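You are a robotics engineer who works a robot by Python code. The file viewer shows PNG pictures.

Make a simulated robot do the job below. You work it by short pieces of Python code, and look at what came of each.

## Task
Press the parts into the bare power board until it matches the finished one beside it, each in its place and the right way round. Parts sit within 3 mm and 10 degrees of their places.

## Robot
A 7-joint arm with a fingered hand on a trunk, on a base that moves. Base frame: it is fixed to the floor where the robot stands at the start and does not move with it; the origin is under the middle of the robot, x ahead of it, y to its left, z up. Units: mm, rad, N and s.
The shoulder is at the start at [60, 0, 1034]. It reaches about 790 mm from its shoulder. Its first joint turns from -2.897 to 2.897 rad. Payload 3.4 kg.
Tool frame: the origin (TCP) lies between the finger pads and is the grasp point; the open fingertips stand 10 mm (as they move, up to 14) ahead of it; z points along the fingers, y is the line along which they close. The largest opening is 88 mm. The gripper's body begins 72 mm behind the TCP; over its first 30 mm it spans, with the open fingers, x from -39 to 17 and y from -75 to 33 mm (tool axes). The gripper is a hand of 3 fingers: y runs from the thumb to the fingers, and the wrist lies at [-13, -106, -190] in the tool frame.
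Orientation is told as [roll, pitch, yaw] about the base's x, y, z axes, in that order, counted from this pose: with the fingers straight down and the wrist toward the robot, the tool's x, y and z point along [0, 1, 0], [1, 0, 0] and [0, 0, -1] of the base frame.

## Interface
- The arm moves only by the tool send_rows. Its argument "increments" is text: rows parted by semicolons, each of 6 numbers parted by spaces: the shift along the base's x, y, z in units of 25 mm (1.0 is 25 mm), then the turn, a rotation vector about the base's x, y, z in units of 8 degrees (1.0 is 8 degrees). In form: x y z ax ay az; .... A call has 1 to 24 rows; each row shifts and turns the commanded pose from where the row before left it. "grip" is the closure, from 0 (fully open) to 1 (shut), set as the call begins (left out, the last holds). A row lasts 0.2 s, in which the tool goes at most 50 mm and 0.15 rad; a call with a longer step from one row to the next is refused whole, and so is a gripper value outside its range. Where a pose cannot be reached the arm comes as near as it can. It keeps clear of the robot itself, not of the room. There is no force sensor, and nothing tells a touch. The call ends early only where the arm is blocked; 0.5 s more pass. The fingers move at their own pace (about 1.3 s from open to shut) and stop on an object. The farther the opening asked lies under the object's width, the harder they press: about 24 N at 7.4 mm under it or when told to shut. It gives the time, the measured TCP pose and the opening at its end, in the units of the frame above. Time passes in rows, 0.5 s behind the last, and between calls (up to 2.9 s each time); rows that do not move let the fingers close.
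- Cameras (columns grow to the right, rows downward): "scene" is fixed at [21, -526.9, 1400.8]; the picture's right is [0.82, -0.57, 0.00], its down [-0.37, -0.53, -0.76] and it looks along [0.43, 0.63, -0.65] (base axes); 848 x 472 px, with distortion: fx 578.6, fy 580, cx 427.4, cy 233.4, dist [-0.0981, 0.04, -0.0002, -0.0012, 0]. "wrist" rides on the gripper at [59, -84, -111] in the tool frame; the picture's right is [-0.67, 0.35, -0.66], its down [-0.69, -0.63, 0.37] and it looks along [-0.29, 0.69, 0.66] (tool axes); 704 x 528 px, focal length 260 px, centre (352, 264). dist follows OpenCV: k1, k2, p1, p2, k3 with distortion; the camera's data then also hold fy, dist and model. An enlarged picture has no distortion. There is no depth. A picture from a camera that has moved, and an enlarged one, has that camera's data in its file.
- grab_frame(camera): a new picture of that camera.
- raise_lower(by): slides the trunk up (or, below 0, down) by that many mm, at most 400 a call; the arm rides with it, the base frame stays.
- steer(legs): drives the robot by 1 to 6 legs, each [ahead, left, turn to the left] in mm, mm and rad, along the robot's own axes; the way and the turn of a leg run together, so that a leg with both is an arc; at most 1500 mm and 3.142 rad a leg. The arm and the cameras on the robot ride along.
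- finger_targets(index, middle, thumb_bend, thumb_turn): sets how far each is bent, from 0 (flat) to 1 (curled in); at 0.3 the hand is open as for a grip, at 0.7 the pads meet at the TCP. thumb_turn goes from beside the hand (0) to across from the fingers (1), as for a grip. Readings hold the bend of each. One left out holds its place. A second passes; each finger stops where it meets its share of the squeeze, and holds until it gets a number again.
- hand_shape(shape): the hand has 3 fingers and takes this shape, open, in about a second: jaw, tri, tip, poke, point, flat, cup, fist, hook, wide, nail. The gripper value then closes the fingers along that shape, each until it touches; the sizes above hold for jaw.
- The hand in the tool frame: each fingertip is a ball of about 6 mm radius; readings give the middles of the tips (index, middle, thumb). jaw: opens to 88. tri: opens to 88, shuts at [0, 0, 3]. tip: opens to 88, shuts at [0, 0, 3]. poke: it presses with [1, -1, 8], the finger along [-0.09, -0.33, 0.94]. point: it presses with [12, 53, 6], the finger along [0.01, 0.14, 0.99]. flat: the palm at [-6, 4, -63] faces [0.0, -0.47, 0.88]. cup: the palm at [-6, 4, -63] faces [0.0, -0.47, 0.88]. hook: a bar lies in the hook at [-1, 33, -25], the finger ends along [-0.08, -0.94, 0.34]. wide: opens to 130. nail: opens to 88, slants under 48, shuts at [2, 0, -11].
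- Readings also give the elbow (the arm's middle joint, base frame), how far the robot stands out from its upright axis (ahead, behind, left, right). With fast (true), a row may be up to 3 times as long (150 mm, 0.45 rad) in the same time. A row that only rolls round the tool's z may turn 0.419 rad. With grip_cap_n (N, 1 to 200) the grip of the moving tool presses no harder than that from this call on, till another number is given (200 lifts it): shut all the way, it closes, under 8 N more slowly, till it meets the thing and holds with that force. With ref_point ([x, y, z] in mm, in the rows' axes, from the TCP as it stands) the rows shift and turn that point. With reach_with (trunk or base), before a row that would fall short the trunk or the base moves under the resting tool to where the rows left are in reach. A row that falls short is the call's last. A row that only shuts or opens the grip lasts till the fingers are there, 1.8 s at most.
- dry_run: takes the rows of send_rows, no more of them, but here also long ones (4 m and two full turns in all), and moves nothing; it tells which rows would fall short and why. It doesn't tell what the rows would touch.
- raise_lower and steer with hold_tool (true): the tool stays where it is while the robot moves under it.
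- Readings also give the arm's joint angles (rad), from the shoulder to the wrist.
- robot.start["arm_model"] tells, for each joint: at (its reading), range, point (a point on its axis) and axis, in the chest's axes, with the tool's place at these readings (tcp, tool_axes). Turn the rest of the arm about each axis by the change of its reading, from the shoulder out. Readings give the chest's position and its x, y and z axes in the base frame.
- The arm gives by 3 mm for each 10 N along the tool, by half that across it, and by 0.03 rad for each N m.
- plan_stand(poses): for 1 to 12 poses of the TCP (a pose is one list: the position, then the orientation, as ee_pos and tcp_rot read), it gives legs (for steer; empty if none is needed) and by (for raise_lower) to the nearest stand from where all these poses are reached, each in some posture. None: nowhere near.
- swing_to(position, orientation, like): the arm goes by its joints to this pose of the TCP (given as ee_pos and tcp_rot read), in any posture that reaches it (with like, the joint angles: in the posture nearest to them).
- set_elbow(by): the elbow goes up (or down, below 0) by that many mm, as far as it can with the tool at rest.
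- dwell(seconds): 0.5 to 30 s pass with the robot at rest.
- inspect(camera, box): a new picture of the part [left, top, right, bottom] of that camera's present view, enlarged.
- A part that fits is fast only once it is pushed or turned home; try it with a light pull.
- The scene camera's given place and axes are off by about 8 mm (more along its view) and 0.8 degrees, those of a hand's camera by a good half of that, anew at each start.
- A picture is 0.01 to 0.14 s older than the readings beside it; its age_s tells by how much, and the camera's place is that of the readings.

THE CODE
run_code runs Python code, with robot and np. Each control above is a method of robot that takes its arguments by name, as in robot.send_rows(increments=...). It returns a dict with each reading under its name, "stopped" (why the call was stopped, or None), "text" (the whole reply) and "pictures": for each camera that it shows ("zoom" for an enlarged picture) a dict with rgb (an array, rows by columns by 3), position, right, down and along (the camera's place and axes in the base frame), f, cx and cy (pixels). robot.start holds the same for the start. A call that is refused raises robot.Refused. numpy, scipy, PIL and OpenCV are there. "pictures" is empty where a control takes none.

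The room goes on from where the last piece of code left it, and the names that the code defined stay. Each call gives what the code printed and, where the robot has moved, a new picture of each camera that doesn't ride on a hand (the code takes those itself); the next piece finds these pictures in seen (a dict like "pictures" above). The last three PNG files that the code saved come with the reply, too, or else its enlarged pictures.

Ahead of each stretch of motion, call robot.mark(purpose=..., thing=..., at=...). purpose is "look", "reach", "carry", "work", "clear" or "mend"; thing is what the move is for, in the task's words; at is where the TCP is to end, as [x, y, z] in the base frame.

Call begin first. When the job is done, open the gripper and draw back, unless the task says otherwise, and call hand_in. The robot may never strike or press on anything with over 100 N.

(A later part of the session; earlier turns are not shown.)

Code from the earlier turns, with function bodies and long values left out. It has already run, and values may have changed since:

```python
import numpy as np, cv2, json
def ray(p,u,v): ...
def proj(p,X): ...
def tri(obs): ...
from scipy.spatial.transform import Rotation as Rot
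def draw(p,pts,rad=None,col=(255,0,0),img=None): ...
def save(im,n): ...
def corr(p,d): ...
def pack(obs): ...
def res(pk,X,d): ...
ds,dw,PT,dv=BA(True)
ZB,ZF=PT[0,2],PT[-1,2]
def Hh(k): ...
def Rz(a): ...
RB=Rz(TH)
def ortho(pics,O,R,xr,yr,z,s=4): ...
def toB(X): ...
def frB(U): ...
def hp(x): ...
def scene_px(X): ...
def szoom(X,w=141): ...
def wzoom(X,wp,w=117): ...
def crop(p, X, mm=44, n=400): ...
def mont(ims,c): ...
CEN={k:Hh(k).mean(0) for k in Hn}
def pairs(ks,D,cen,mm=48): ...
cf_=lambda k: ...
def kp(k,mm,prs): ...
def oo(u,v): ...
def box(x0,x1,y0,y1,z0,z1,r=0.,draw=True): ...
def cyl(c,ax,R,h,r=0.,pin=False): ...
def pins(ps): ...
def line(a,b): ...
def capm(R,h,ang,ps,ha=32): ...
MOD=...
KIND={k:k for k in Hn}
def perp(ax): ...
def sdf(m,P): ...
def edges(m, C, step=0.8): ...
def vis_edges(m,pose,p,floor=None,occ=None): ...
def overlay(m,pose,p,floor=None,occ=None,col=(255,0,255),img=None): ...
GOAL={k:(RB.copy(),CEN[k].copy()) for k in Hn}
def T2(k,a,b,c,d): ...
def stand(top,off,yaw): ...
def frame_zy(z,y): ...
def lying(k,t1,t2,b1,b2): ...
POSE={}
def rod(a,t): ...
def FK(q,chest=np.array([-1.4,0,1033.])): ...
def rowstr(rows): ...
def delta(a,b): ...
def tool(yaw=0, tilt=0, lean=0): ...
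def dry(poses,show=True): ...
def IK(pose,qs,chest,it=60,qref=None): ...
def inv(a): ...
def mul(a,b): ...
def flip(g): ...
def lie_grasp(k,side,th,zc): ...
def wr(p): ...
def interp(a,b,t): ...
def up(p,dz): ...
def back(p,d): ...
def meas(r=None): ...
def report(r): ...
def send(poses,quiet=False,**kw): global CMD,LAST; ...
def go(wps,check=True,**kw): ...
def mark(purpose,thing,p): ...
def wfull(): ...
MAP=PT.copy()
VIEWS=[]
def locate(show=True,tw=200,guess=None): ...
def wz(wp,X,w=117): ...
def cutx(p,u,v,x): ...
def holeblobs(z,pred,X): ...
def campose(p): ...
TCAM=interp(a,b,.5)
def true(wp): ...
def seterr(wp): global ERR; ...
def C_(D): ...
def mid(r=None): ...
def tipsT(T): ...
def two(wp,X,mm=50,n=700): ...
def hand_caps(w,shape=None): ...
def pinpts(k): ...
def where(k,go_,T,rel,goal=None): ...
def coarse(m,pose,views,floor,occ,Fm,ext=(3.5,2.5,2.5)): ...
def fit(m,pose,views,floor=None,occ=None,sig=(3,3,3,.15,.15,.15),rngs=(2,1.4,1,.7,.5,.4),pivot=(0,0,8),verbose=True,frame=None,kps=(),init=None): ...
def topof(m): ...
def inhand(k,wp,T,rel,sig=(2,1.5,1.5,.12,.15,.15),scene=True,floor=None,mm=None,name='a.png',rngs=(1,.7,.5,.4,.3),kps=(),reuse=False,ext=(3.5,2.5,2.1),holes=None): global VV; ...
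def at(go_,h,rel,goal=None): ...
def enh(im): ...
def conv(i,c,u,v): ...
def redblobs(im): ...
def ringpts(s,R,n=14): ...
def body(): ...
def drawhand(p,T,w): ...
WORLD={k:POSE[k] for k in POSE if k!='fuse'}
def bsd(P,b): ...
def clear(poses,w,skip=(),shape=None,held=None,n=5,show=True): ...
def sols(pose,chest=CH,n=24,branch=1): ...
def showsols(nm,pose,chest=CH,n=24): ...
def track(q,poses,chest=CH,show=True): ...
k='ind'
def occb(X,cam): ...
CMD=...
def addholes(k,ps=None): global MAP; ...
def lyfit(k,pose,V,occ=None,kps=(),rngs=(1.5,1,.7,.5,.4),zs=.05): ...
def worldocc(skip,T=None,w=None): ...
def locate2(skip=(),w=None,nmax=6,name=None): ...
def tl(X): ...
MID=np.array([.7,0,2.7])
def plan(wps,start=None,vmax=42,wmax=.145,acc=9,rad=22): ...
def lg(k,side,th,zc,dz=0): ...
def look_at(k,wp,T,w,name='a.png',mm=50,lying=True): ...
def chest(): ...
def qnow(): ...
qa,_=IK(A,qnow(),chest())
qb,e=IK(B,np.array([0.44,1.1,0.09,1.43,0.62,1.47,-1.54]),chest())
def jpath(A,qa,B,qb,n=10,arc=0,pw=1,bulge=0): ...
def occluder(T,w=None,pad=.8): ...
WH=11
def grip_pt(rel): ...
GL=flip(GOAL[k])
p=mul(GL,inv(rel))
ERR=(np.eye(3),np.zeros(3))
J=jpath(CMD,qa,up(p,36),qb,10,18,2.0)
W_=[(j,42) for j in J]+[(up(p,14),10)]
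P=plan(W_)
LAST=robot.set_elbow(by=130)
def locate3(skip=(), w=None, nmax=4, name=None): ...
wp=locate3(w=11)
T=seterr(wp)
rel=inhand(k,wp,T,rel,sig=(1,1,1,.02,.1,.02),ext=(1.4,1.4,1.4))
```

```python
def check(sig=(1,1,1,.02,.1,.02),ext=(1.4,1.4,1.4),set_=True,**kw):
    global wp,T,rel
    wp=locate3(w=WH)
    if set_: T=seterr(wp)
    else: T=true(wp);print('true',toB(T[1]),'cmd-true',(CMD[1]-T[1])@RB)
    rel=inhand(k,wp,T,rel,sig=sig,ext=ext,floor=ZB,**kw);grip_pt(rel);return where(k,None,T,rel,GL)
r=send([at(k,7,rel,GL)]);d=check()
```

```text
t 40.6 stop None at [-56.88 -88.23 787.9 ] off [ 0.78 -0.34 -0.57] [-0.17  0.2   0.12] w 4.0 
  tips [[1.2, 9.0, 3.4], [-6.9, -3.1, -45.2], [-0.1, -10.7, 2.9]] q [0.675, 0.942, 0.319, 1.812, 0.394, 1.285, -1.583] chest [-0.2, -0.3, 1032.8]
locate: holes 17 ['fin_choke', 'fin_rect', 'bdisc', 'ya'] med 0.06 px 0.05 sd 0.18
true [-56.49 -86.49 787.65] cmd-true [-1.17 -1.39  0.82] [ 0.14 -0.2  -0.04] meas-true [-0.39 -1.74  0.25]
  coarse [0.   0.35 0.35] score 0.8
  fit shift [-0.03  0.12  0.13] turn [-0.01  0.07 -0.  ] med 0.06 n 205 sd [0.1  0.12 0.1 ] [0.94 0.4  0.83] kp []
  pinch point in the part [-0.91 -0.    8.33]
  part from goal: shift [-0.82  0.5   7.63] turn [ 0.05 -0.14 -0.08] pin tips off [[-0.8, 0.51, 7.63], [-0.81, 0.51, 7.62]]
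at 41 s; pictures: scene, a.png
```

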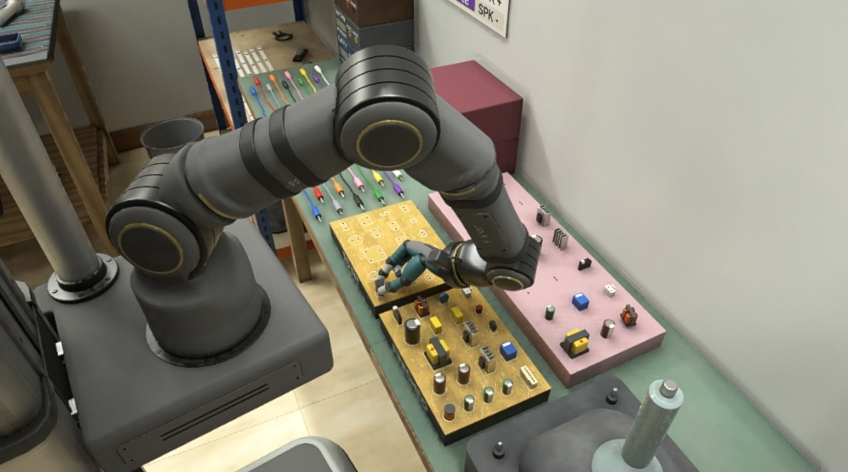

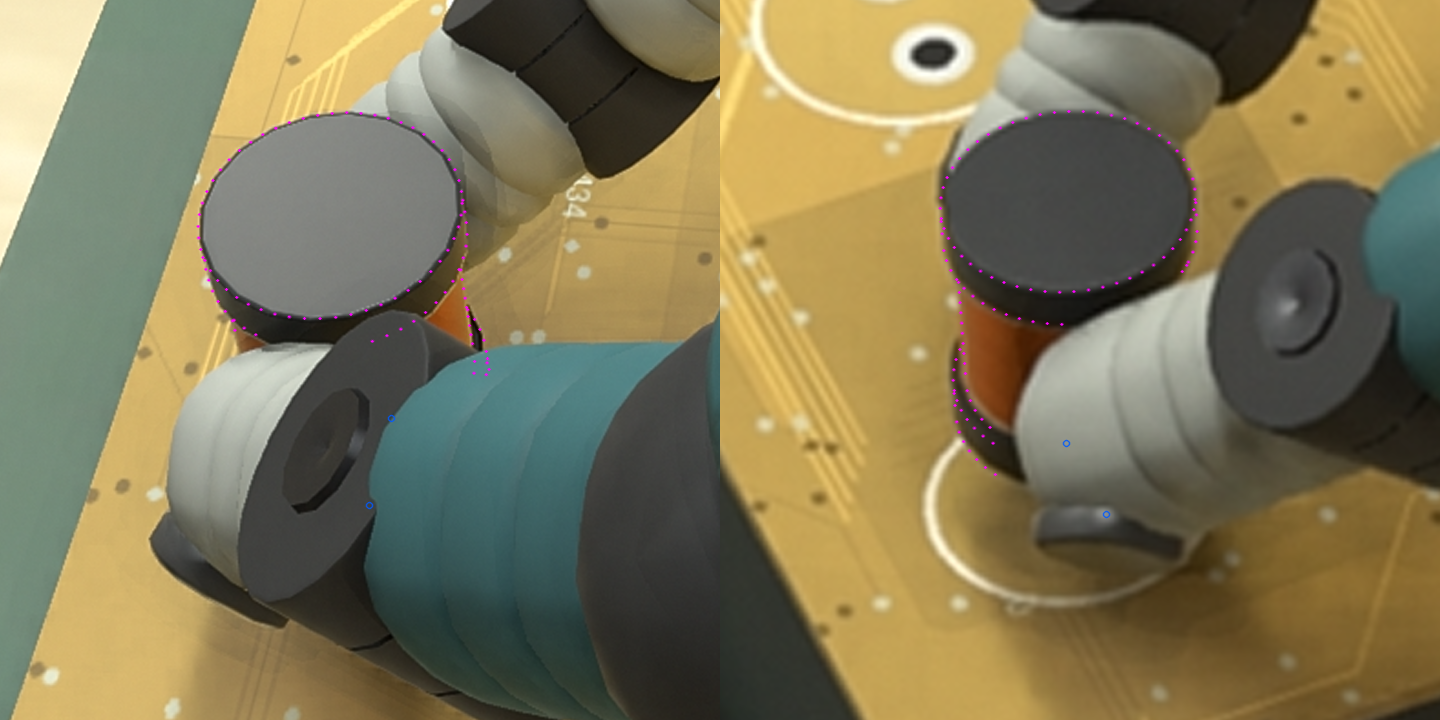

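```python
ERR=(ERR[0],ERR[1]+RB@[.15,-.15,0])
r=send([at(k,6.6,rel,GL),at(k,5.2,rel,GL),at(k,3.6,rel,GL)]);d=check(set_=False,ext=(1.4,1.4,2.1))
```

```text
t 41.5 stop None at [-57.49 -87.52 784.8 ] off [0.86 0.02 0.35] [ 0.13 -0.31 -0.03] w 4.1 
  tips [[1.2, 9.0, 3.4], [-6.9, -3.1, -45.2], [1.2, -10.7, 2.9]] q [0.679, 0.948, 0.321, 1.819, 0.394, 1.271, -1.599] chest [-0.3, -0.3, 1032.8]
locate: holes 18 ['fin_choke', 'fin_rect', 'bdisc', 'ya'] med 0.08 px 0.06 sd 0.16
true [-57.4  -85.8  784.33] cmd-true [-0.95 -1.73  0.12]
  coarse [ 0.7   0.   -0.35] score 0.78
  fit shift [ 0.66 -0.07 -0.38] turn [ 0.21 -1.42  0.25] med 0.05 n 222 sd [0.09 0.12 0.1 ] [0.94 0.38 0.81] kp []
  pinch point in the part [-1.05 -0.06  7.58]
  part from goal: shift [-0.05 -0.09  5.  ] turn [ 0.38  1.87 -0.2 ] pin tips off [[-0.24, -0.05, 5.03], [-0.26, -0.05, 4.99]]
at 42 s; pictures: scene, a.png
```

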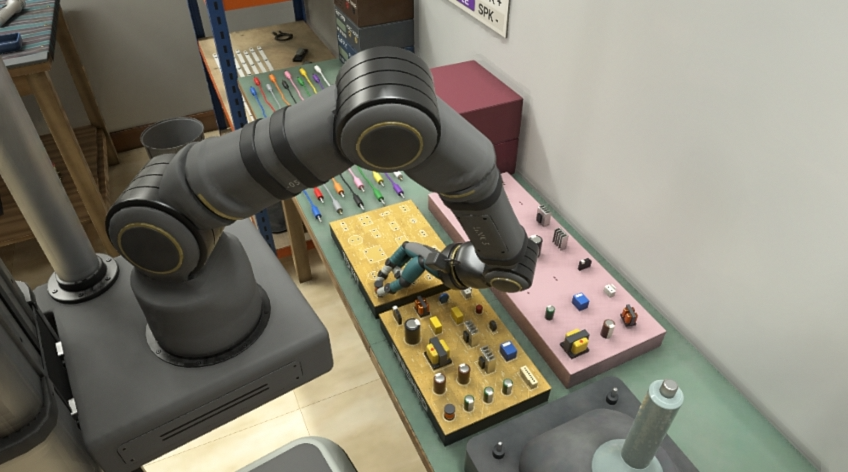

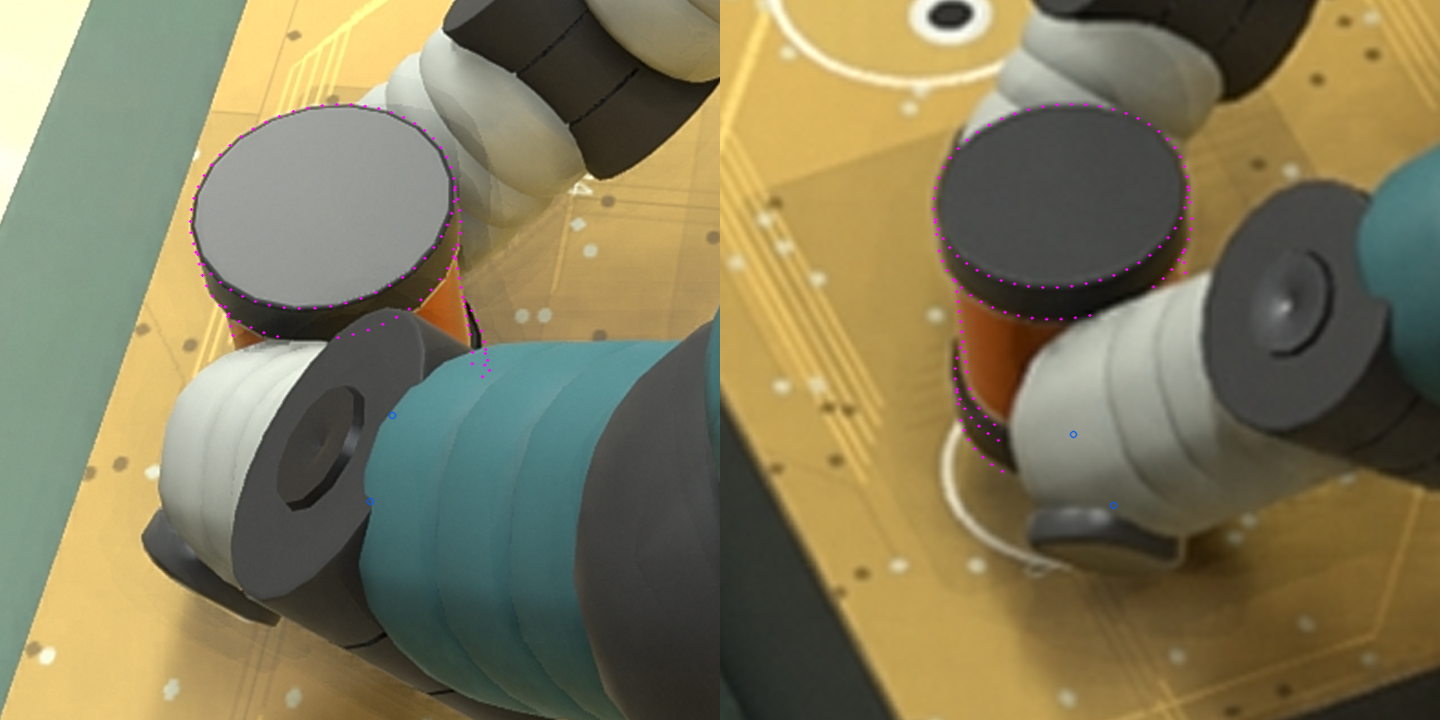

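```python
r=send([up(CMD,-1),up(CMD,-2),up(CMD,-3)]);d=check(set_=False,ext=(2.1,1.4,2.1),sig=(1.5,1.5,1.5,.03,.15,.03))
```

```text
t 42.5 stop None at [-56.1  -88.01 782.  ] off [ 2.25 -0.47  0.55] [ 0.13 -0.31 -0.03] w 3.3 
  tips [[0.7, 7.9, 3.2], [-6.7, -3.0, -47.9], [1.2, -10.7, 2.9]] q [0.677, 0.958, 0.321, 1.808, 0.394, 1.271, -1.597] chest [-0.3, -0.4, 1032.8]
locate: holes 19 ['fin_choke', 'fin_rect', 'bdisc', 'ya'] med 0.06 px 0.07 sd 0.16
true [-56.43 -85.81 782.07] cmd-true [-1.91 -1.73 -0.62]
  coarse [ 1.05  0.   -0.35] score 0.78
  fit shift [ 0.93  0.04 -0.01] turn [0.33 1.59 0.41] med 0.06 n 242 sd [0.09 0.12 0.1 ] [1.37 0.37 1.15] kp []
  pinch point in the part [-1.6   0.06  6.85]
  part from goal: shift [-0.25 -0.19  3.49] turn [ 0.6   0.22 -0.18] pin tips off [[-0.26, -0.13, 3.52], [-0.28, -0.13, 3.46]]
at 42 s; pictures: scene, a.png
```

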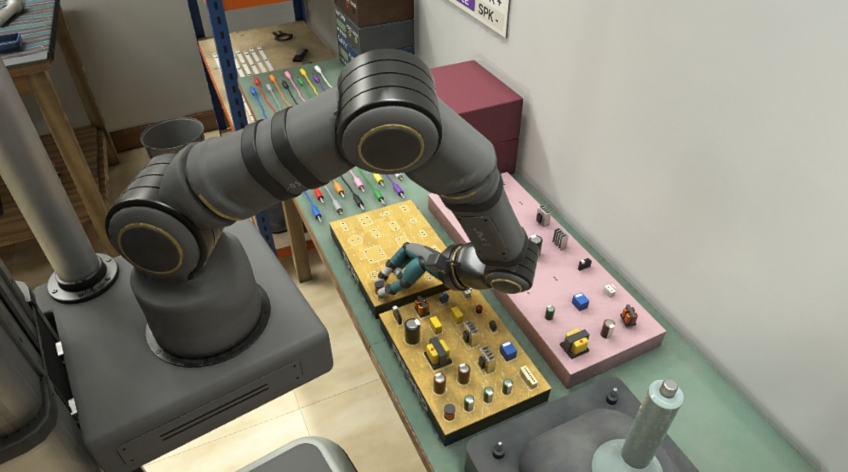

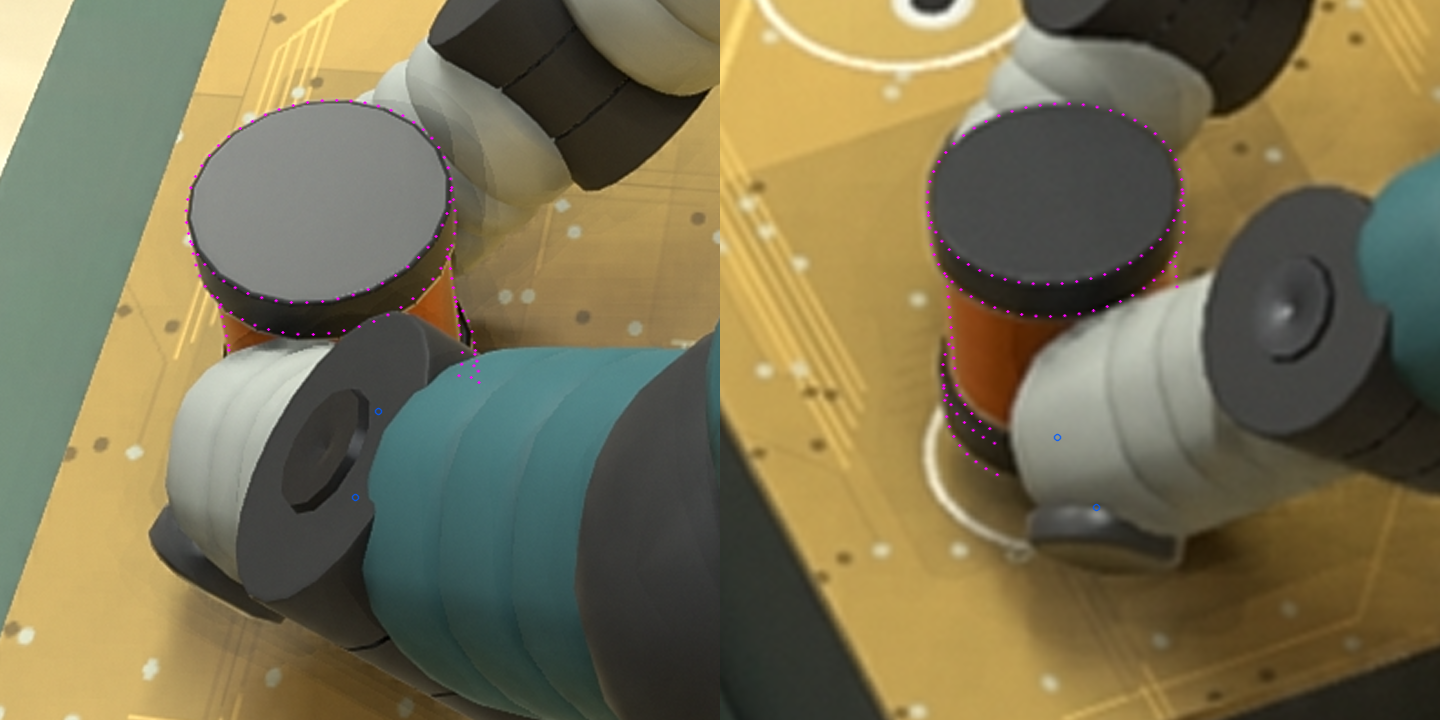

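```python
def sh(p,u=0,v=0,z=0): return (p[0],p[1]+RB@np.array([u,v,z],float))
r=send([sh(CMD,-.8,0,-1.3),sh(CMD,-1.4,0,-2.7),sh(CMD,-1.6,0,-4.2)]);d=check(set_=False,ext=(2.1,1.4,2.1),sig=(1.5,1.5,1.5,.03,.15,.03))
```

```text
t 43.6 stop None at [-57.62 -87.33 780.3 ] off [2.33 0.2  3.05] [ 0.13 -0.31 -0.03] w 3.6 
  tips [[0.7, 7.9, 3.2], [-6.7, -3.0, -47.9], [1.2, -10.7, 2.9]] q [0.679, 0.963, 0.319, 1.812, 0.393, 1.264, -1.604] chest [-0.3, -0.4, 1032.8]
locate: holes 20 ['fin_choke', 'fin_rect', 'ya'] med 0.07 px 0.06 sd 0.15
true [-57.85 -85.94 779.85] cmd-true [-2.1  -1.6  -2.61]
  coarse [ 1.05 -0.7  -0.35] score 0.7
  fit shift [ 0.45 -0.12 -0.8 ] turn [-0.85 -4.11 -1.12] med 0.06 n 241 sd [0.1  0.14 0.1 ] [1.4  0.39 1.14] kp []
  pinch point in the part [-1.3  -0.14  6.03]
  part from goal: shift [0.41 0.06 2.02] turn [-0.09  4.5  -0.23] pin tips off [[-0.05, 0.05, 2.04], [-0.07, 0.05, 2.05]]
at 44 s; pictures: scene, a.png
```

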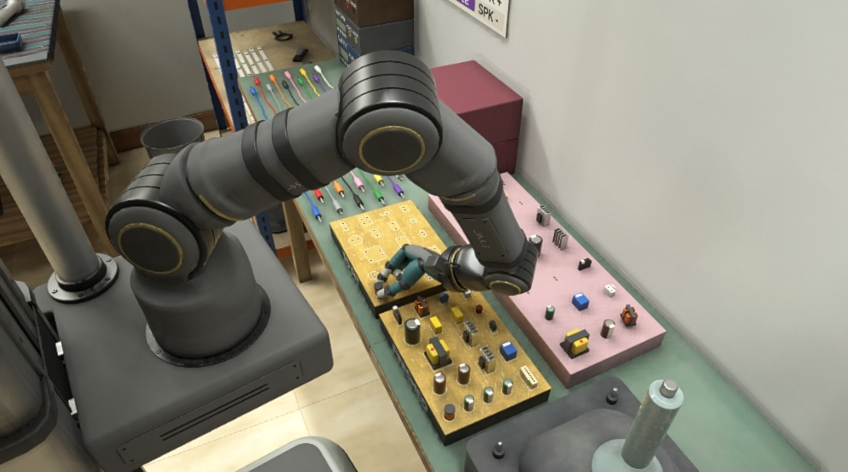

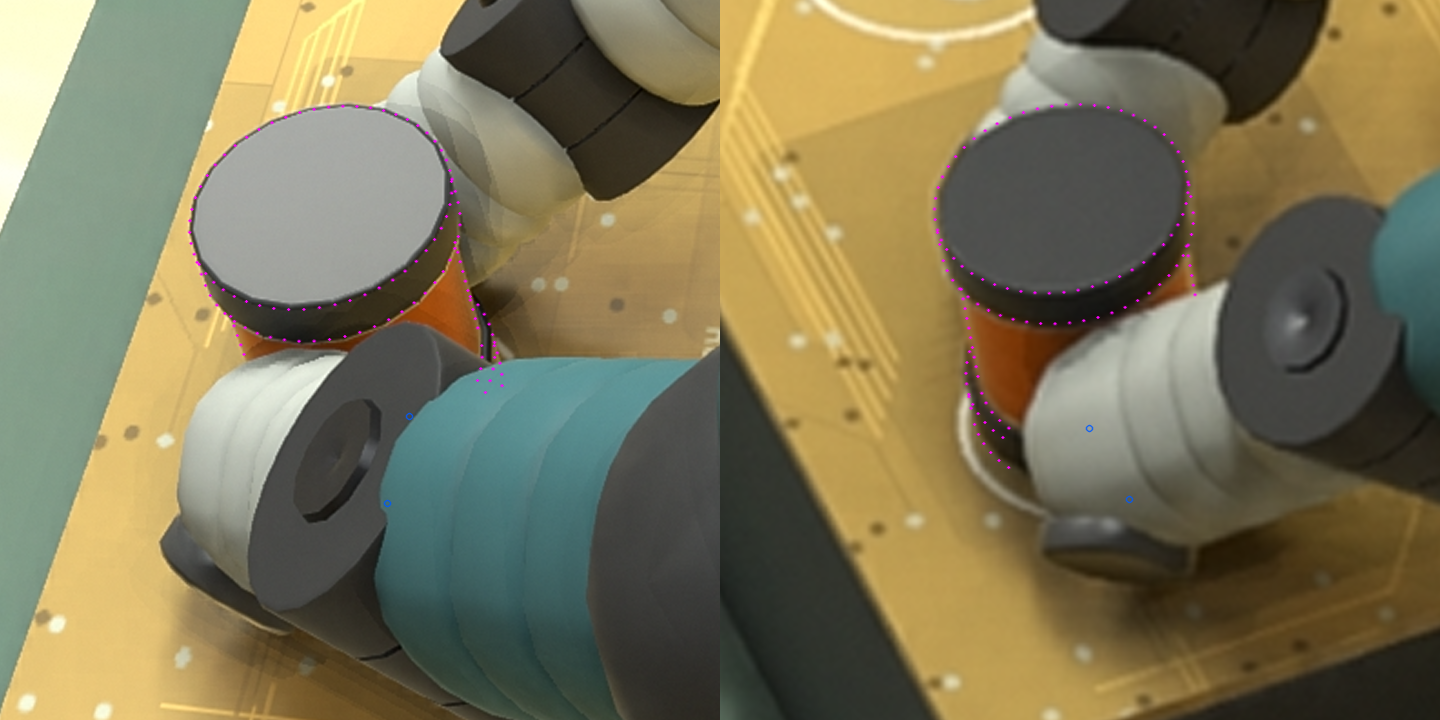

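```python
pk_=mul(T,rel);top=pk_[1]+pk_[0][:,2]*16
Rv=tool(90);PT_=(Rv,np.r_[(.5*(top+CEN[k]))[:2],ZB+16+6]-Rv@MID)   # tips on the seated top
mark('work','orange inductor',PT_)
r=send([sh(CMD,.8,0,2),sh(CMD,1,0,3)],grip=1-22/88)
a1=C_(up(T,18));a2=C_(up(PT_,8));W_=[(a1,7),(a2,30)];P=plan(W_);WORLD[k]=pk_;clear(P[1:],22);print(len(P))
send(P[:3],quiet=True);r=send(P[3:],grip=1.0)
wp=locate3(skip=[k],w=0);T=seterr(wp)
def seat(k,go_,wp,T,w,guess=None,name='a.png',goal=None,mm=None):
    g_=goal or GOAL[go_];m=MOD[KIND[k]];X=g_[1]+[0,0,topof(m)/2+2];mm=mm or max(topof(m)+24,44)
    u,v=proj(wp,X)[0];dep=(X-wp['position'])@wp['along'];V=[crop(wz(wp,X,int(max(117,mm*1.4*260/max(dep,60)))),X,mm,720),crop(szoom(X),X,mm,720)];oc=worldocc([k],T,w)
    U=V if (dep>30 and 10<u<694 and 10<v<518) else V[1:]
    ini=coarse(m,guess or g_,U,ZB,oc,RB,(.36,.36,2.1))
    q=fit(m,guess or g_,U,floor=ZB,occ=oc,sig=(.4,.4,2,.05,.05,.03),rngs=(1,.7,.5,.4,.3),frame=RB,pivot=(0,0,-3),init=ini,verbose=False)
    d=mul(inv(g_),q);print('  SEAT',k,'shift',d[1],'turn',np.degrees(Rot.from_matrix(d[0]).as_rotvec()))
    save(np.hstack([overlay(m,q,c,ZB,oc) for c in V]),name);return q
pk_=seat(k,k,wp,T,0,pk_,goal=GL)
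```

```text
t 44.6 stop None at [-59.   -87.55 780.  ] off [-0.06 -0.01 -0.25] [ 0.13 -0.31 -0.03] w 18.9 
  tips [[1.3, 16.8, 4.5], [-7.4, -2.8, -45.0], [1.2, -17.5, 3.2]] q [0.679, 0.96, 0.319, 1.815, 0.393, 1.264, -1.602] chest [-0.2, -0.3, 1032.7]
  clear [('ind', (3.8, 'f', 0)), ('board', (15.3, 'f', 0)), ('fin_rect', (16.5, 'f', 0)), ('fin_choke', (21.5, 'f', 0)), ('fin', (23.9, 'f', 0))]
13
t 48.0 stop None at [-62.73 -87.01 803.6 ] off [-0.85  0.1  -0.44] [ 0.09 -0.08  0.08] w 0.0 
  tips [[1.6, 5.4, 2.4], [-6.5, -3.0, -48.2], [0.1, -2.3, 2.2]] q [1.056, 0.384, 0.658, 2.464, 0.675, 0.661, -2.431] chest [-0.5, -0.3, 1032.8]
locate: holes 32 ['fin_rect', 'fin_choke', 'fin_bdisc'] med 0.13 px 0.05 sd 0.08
true [-60.85 -85.33 803.59] cmd-true [-1.03 -1.78  0.45] [0.02 0.18 0.01] meas-true [-1.88 -1.68  0.01]
  coarse [ 0.34 -0.01  0.  ] score 0.58
  SEAT ind shift [ 0.06 -0.1   1.81] turn [-1.09  1.38 -0.24]
at 48 s; pictures: scene, a.png
```

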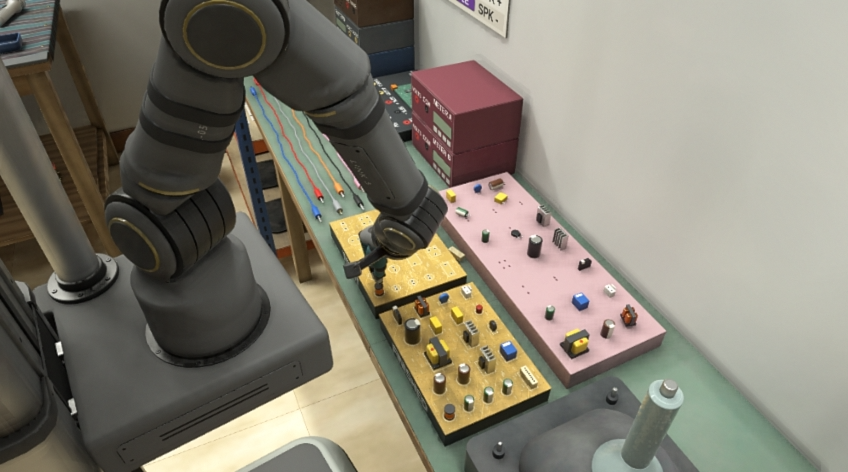

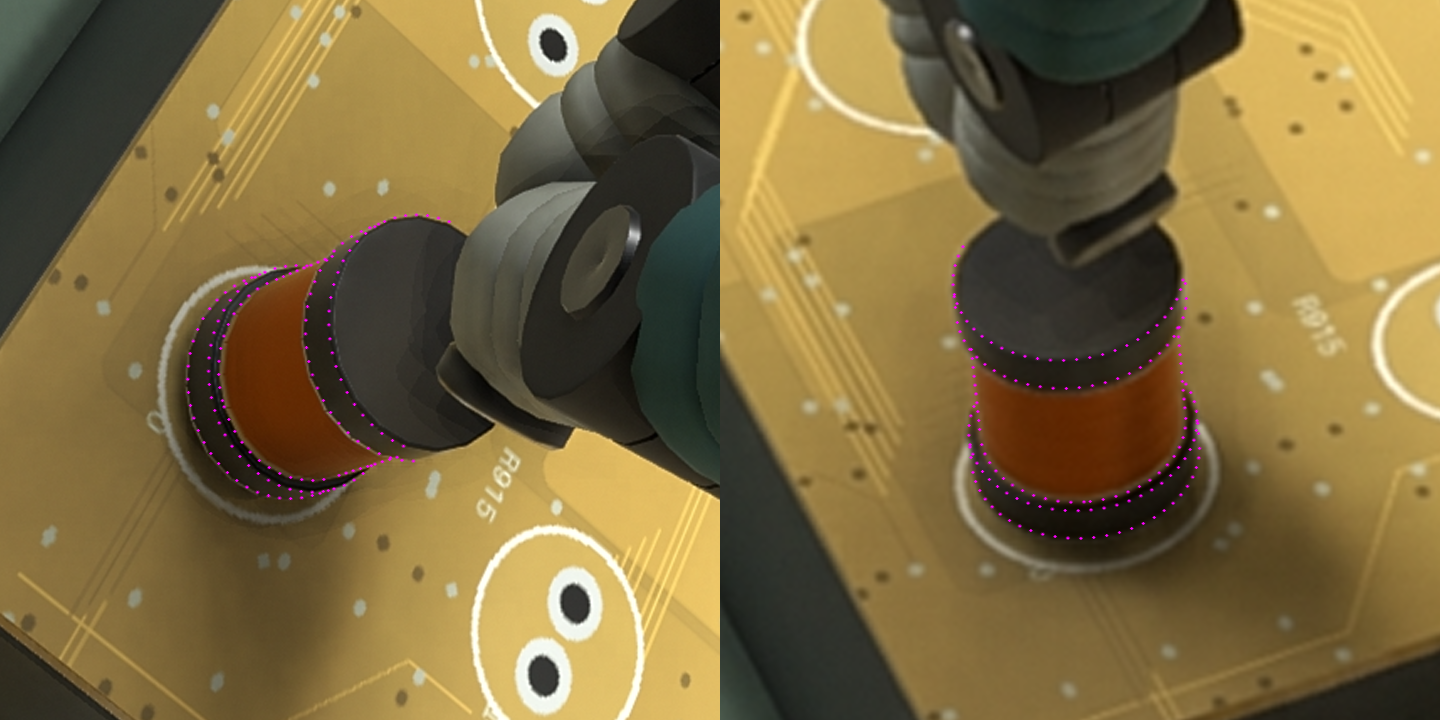

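```python
PT_=(Rv,np.r_[CEN[k][:2],ZB+16+6]-Rv@MID)
r=go([(C_(up(PT_,2)),4),(C_(up(PT_,-6)),2)])
wp=locate3(skip=[k],w=0);T=true(wp);print('true',toB(T[1]),'vs seated',(T[1]-PT_[1])@RB,'cmd-true',(CMD[1]-T[1]-ERR[1])@RB)
pk_=seat(k,k,wp,T,0,up(GL,.5),goal=GL)
```

```text
t 49.6 stop None at [-62.93 -87.04 794.7 ] off [-1.88  0.26  5.03] [-0.2   0.16 -0.14] w 0.0 
  tips [[1.2, 5.8, 4.0], [-6.8, -2.4, -48.4], [0.1, -2.3, 2.2]] q [1.026, 0.433, 0.634, 2.447, 0.649, 0.63, -2.412] chest [-1.4, -1.0, 1032.6]
locate: holes 26 ['fin_rect', 'fin_choke', 'fin_bdisc'] med 0.14 px 0.06 sd 0.09
true [-60.79 -86.19 794.73] vs seated [-0.76 -0.67 -0.49] cmd-true [ 0.76  0.67 -5.51]
  coarse [-0.01 -0.01  0.  ] score 0.77
  SEAT ind shift [ 0.05 -0.08  0.59] turn [-2.73  2.33  0.  ]
at 50 s; pictures: scene, a.png
```

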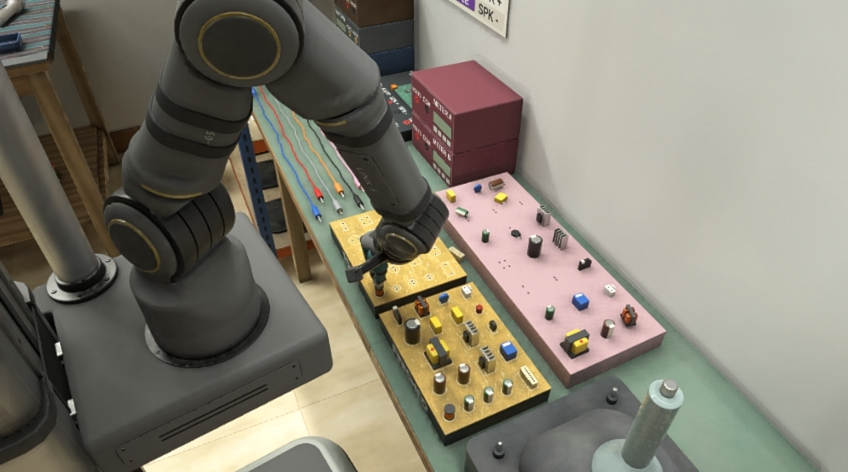

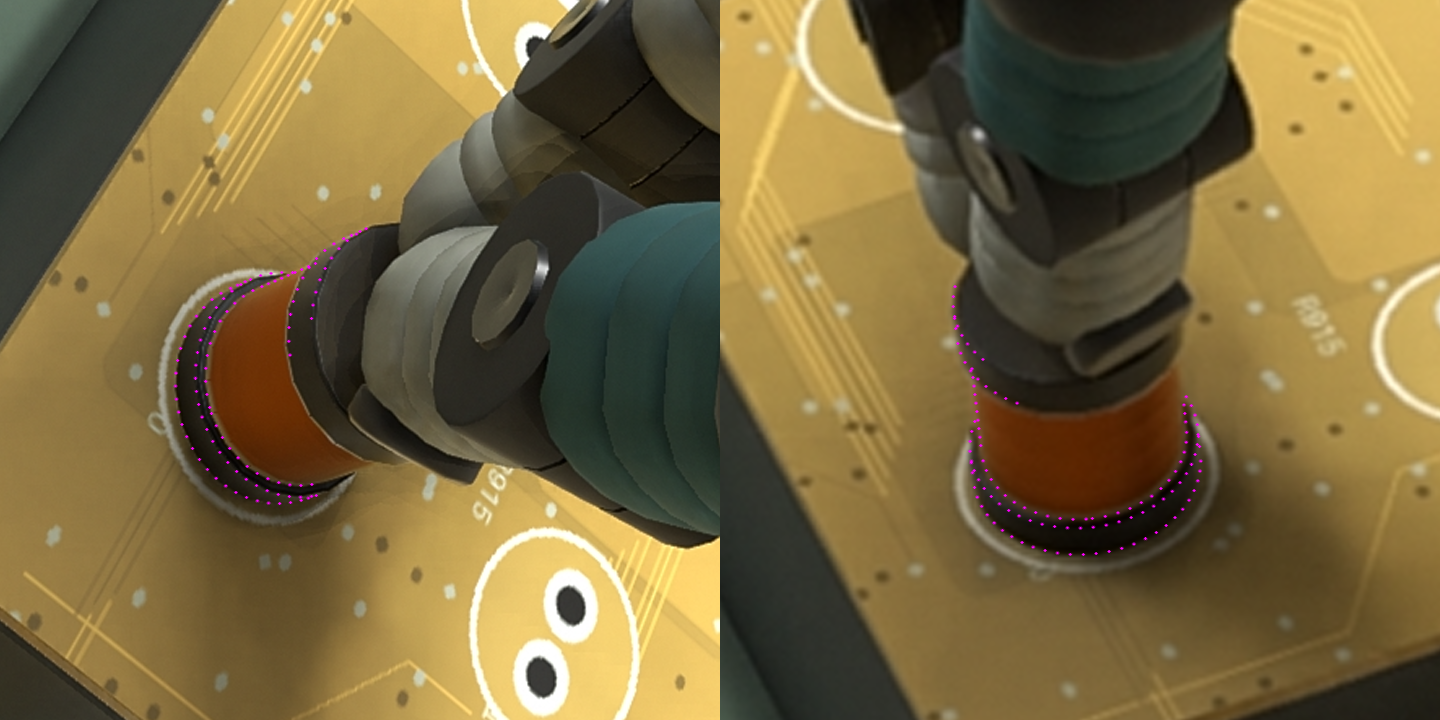

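```python
r=send([sh(CMD,.6,.8,-1),sh(CMD,1.2,1.6,-2),sh(CMD,1.4,1.8,-3.5)])
wp=locate3(skip=[k],w=0);T=true(wp);print('true',toB(T[1]),'vs seated',(T[1]-PT_[1])@RB,'cmd-true',(CMD[1]-T[1]-ERR[1])@RB)
pk_=seat(k,k,wp,T,0,up(GL,.3),goal=GL)
```

```text
t 50.5 stop None at [-61.64 -86.23 795.  ] off [-1.99 -0.73  8.83] [-0.31  0.16 -0.14] w 0.0 
  tips [[1.8, 5.1, 3.9], [-7.3, -2.1, -49.6], [-0.2, -2.6, 2.2]] q [1.019, 0.433, 0.635, 2.445, 0.649, 0.625, -2.405] chest [-1.8, -1.3, 1032.7]
locate: holes 25 ['fin_rect', 'fin_choke', 'fin_bdisc'] med 0.13 px 0.05 sd 0.09
true [-60.43 -85.34 794.71] vs seated [-0.4   0.18 -0.51] cmd-true [ 1.8   1.62 -8.99]
  coarse [-0.01 -0.01  0.  ] score 0.75
  SEAT ind shift [ 0.04 -0.12  0.58] turn [-2.86  2.07  0.  ]
at 50 s; pictures: scene, a.png
```

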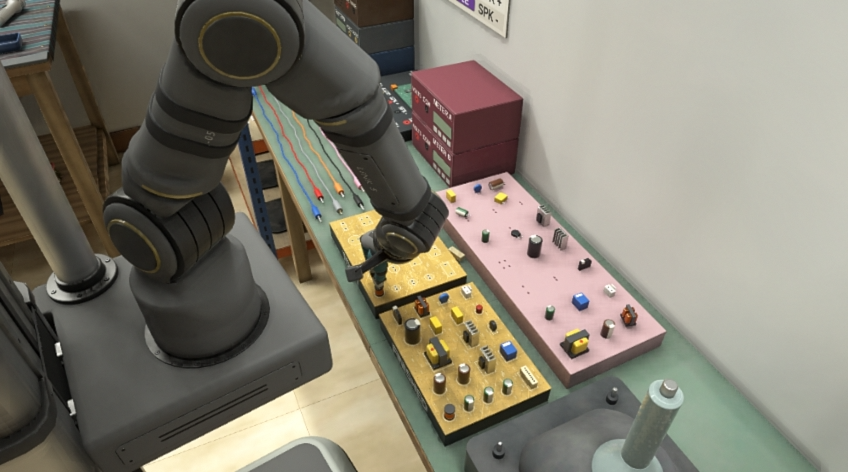

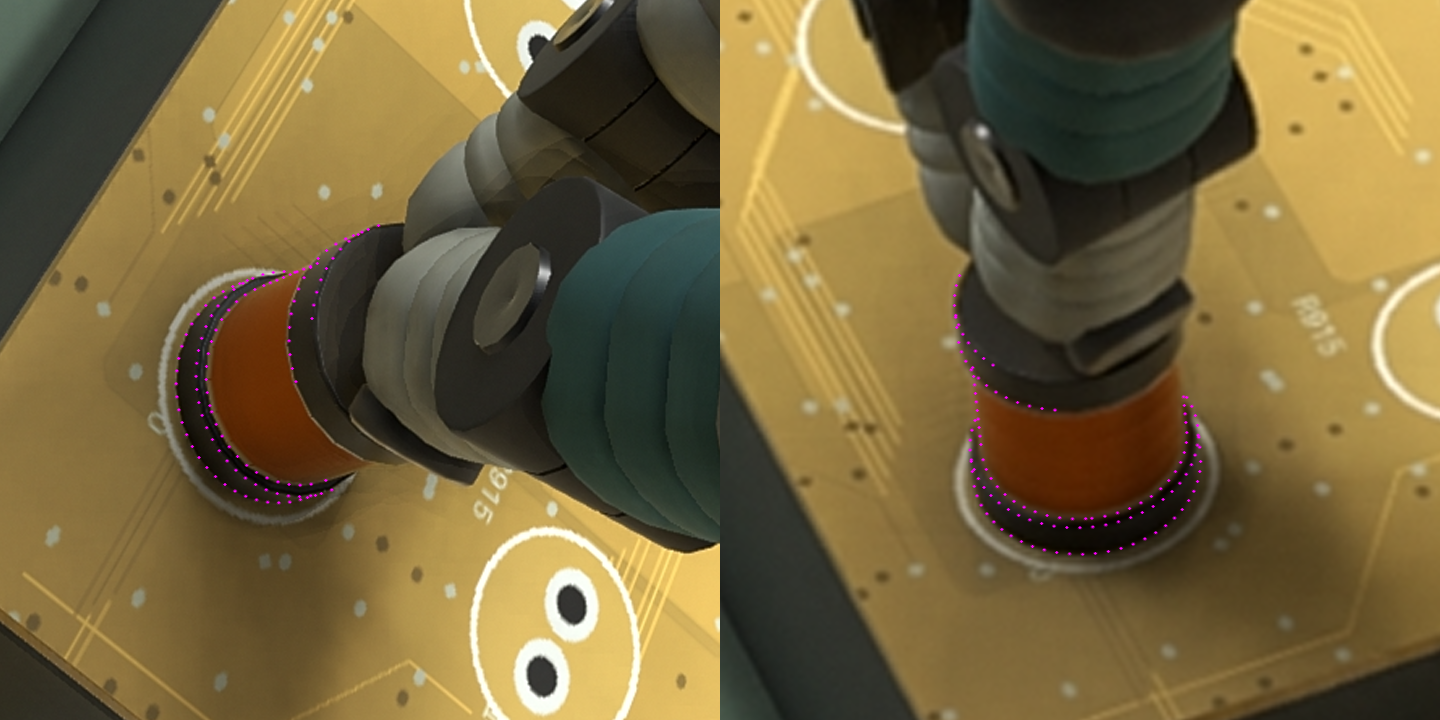

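```python
mark('clear','orange inductor',up(PT_,40))
r=go([(C_(up(PT_,6)),6),(sh(up(PT_,45),25,5),20)])
wp=locate3(skip=[k],w=0);T=seterr(wp);pk_=seat(k,k,wp,T,0,up(GL,.3),goal=GL,name='b.png');WORLD[k]=pk_;DONE={k:k}
k='ntc';g=lg(k,1,25,8.6,3)
qb,_=IK(up(g,30),np.array([-0.08,0.73,0.06,1.88,1.17,-0.36,-1.38]),chest());print(qb)
W_=[(up(g,32),42)];P=plan(W_);print(len(P));clear(P,60);track(qnow(),P,chest());print(dry(P,False)['text'])
rel_=mul(inv(g),POSE[k]);p=mul(flip(GOAL[k]),inv(rel_));clear(p,14,skip=[k]);print(dry([up(g,32),g,up(g,50),up(p,50),p],False)['text'])
```

```text
t 52.0 stop None at [-33.88 -79.91 839.8 ] off [ 1.15  0.61 -0.42] [ 0.06  0.23 -0.07] w 0.0 
  tips [[1.8, 5.1, 3.9], [-7.3, -2.1, -49.6], [-1.9, -3.2, 1.5]] q [1.011, 0.293, 0.681, 2.37, 0.66, 0.792, -2.281] chest [-0.5, -0.1, 1034.2]
locate: holes 51 ['fin_rect', 'fin_choke', 'fin_bdisc', 'bcon'] med 0.11 px 0.07 sd 0.08
true [-34.11 -78.7  839.28] cmd-true [-0.91 -1.82  0.94] [ 0.01 -0.1   0.12] meas-true [ 0.23 -1.21  0.52]
  coarse [-0.01 -0.01  0.  ] score 0.82
  SEAT ind shift [-0.12 -0.46 -0.19] turn [-0.41  0.33  0.05]
[-0.15  0.62 -0.02  1.91  1.37 -0.35 -1.61]
14
  clear [('hsa', (18.2, 'f', 13)), ('ga', (18.7, 'f', 8)), ('ntc', (28.9, 'f', 10)), ('foam', (32.2, 'f', 13)), ('big', (39.8, 'f', 13))]
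   end [ 0.5   0.77  0.74  1.91  1.22 -0.71 -1.82] margins [1.84 1.28 1.76 0.19 1.65 1.25 0.72] err 0.0 maxstep 0.17
every row is in reach
fingertips at the last pose, as now bent (base frame): [[562.0, -6.0, 813.0], [553.0, 9.0, 864.0], [554.0, -7.0, 816.0]]
  clear [('board', (1.6, 'f', 0)), ('bench', (31.6, 'f', 0)), ('bcon', (42.6, 'f', 0)), ('leads', (43.2, 'b', 0)), ('foam', (49.3, 'f', 0))]
every row is in reach
fingertips at the last pose, as now bent (base frame): [[432.0, 83.0, 779.0], [382.0, 98.0, 793.0], [431.0, 91.0, 778.0]]
at 52 s; pictures: scene, b.png
```

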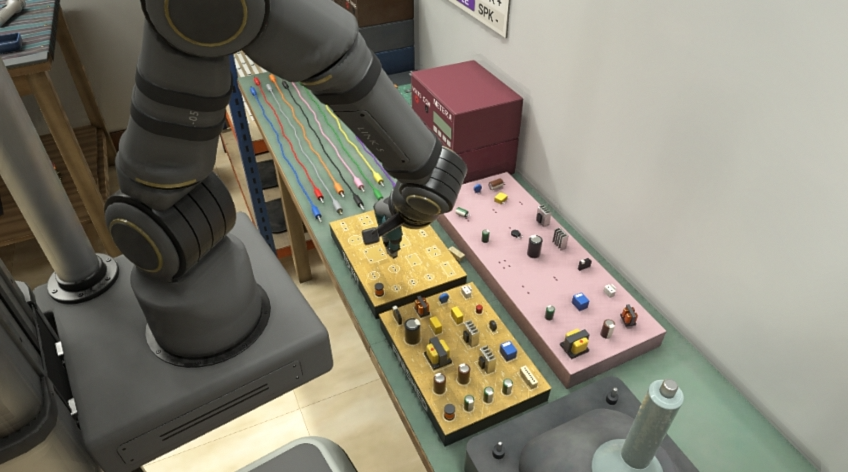

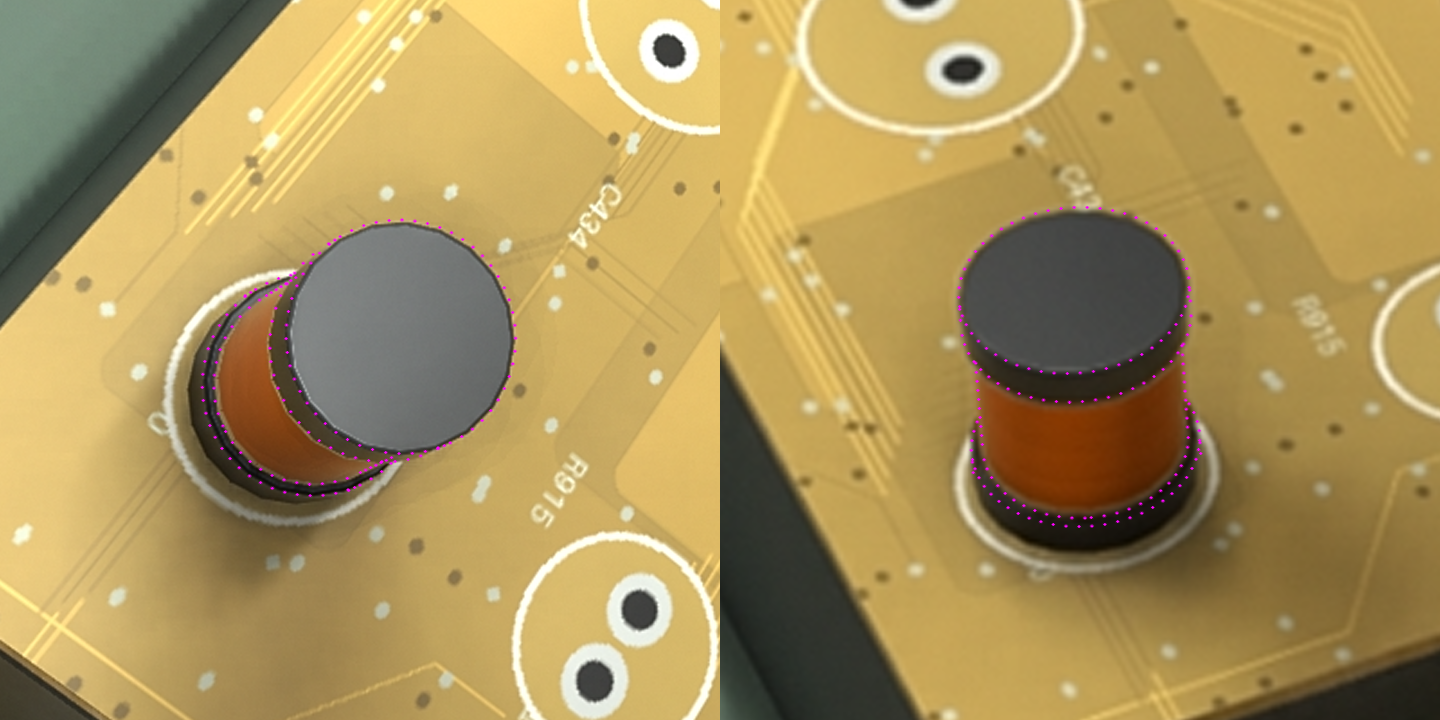

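```python
mark('reach','black disc',g)
LAST=robot.hand_shape(shape='nail');print(LAST['fingertips'])
r=go([(up(g,45),42),(up(g,28),10)],grip=1-24/88,grip_cap_n=5)
wp=locate3(skip=[k],w=26);T=seterr(wp)
X=T[1]+T[0]@[0,0,-8];V=two(wp,X,64,720);save(np.hstack([draw(c,tipsT(T),6) for c in V]),'a.png')
```

```text
[[-0.4, 44.1, 4.0], [-6.9, -3.5, -43.4], [-0.2, -43.8, 3.1]]
t 56.5 stop None at [190.88 -59.7  812.6 ] off [-2.43  1.14 -0.16] [-0.02 -0.07 -0.33] w 23.4 
  tips [[1.2, 17.2, -9.9], [-7.6, -3.4, -39.5], [0.6, -17.6, -11.3]] q [0.398, 0.728, 0.614, 1.911, 1.239, -0.653, -1.765] chest [-0.1, -0.0, 1034.7]
locate: holes 12 ['gl', 'bcon', 'ga', 'bdisc'] med 0.14 px 0.07 sd 0.06
true [192.26 -59.29 812.95] cmd-true [ 1.05 -1.54 -0.19] [0.   0.04 0.29] meas-true [-1.39 -0.41 -0.35]
at 56 s; pictures: scene, a.png
```

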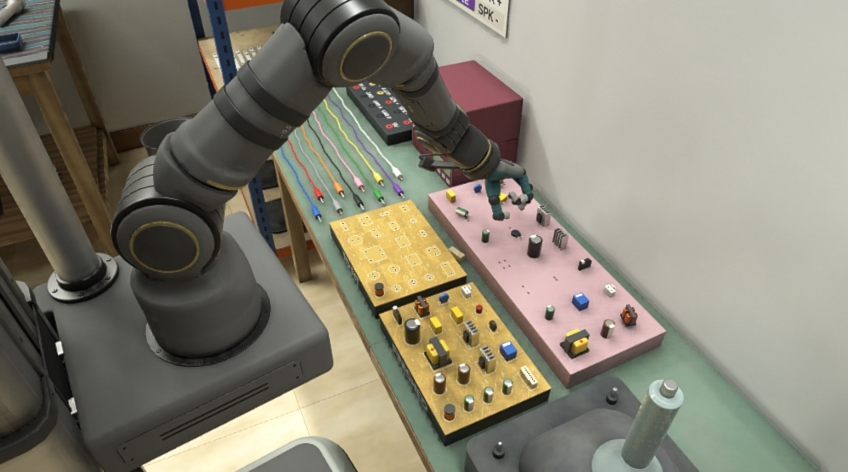

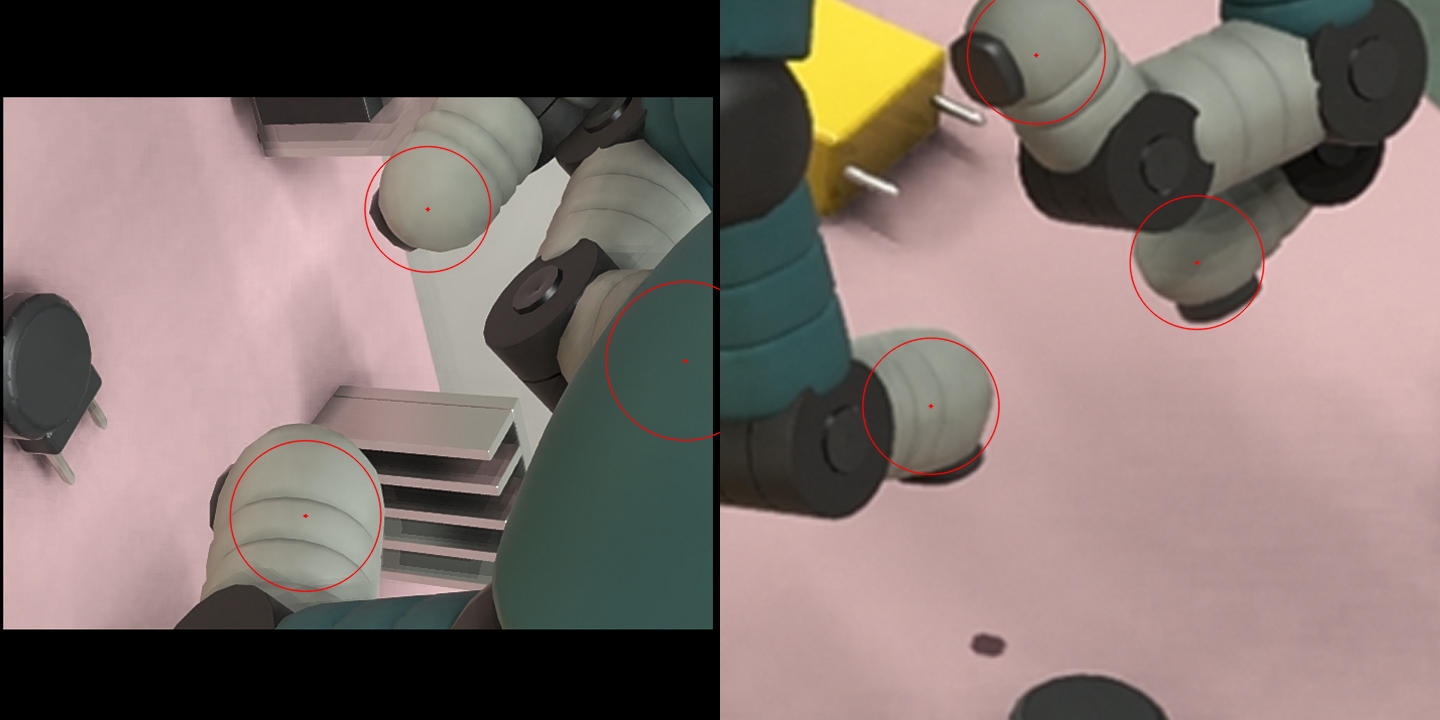

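```python
def tl(X): return (X-T[1])@T[0]
def cutx(p,u,v,x,ax=0):
    o,d=ray(p,u,v);o=tl(o);d=d@T[0];return o+d*(x-o[ax])/d[ax]
X,e=tri([(V[0],437,195),(V[1],473,248)]);print('index',tl(X),e);X,e=tri([(V[0],303,497),(V[1],207,397)]);print('thumb',tl(X),e)
print('scene dir',ray(V[1],360,360)[1]@T[0],'wrist dir',ray(V[0],360,360)[1]@T[0])
print('th nail front',cutx(V[1],263,457,-3),cutx(V[0],230,466,4),'th nail low',cutx(V[1],225,485,-3),cutx(V[0],210,510,4))
print('ix nail front',cutx(V[1],458,312,-3),cutx(V[0],412,250,0),'ix nail back',cutx(V[1],540,292,-3),cutx(V[0],371,205,4))
print('th IP',cutx(V[1],122,440,-8),'ix DIP',cutx(V[1],612,150,-6),'mid DIP',cutx(V[1],443,167,-15))
Xk=POSE[k][1]+POSE[k][0][:,2]*6;Vk=[crop(wz(wp,Xk),Xk,32,720),crop(szoom(Xk),Xk,32,720)]
q=fit(MOD[k],POSE[k],Vk,sig=(1,1,1,.1,.1,.1),rngs=(1,.7,.5,.4));print(toB(q[1]),q[0].T@RB);save(np.hstack([overlay(MOD[k],q,c) for c in Vk]),'a.png')
```

```text
index [  1.75  17.86 -11.18] [0.2, 0.2]
thumb [  1.72 -16.74 -11.68] [0.0, 0.0]
scene dir [0.7  0.62 0.35] wrist dir [-0.41  0.56  0.72]
th nail front [ -3.   -16.25  -6.14] [  4.   -13.22  -2.3 ] th nail low [ -3.   -21.25  -5.68] [  4.   -17.74  -2.61]
ix nail front [-3.    9.87 -8.64] [-0.   13.42 -8.38] ix nail back [-3.   19.94 -6.19] [ 4.   17.42 -4.47]
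th IP [ -8.   -35.58 -17.  ] ix DIP [ -6.    29.47 -16.24] mid DIP [-15.     1.23 -27.51]
  fit shift [ 0.45  0.29 -0.37] turn [-0.73  0.14 -1.92] med 0.1 n 207 sd [0.08 0.06 0.08] [0.81 0.91 0.81] kp []
[195.9  -69.31 778.94] [[ 0.    0.04  1.  ]
 [ 0.97  0.24 -0.01]
 [-0.24  0.97 -0.03]]
at 56 s; pictures: a.png
```

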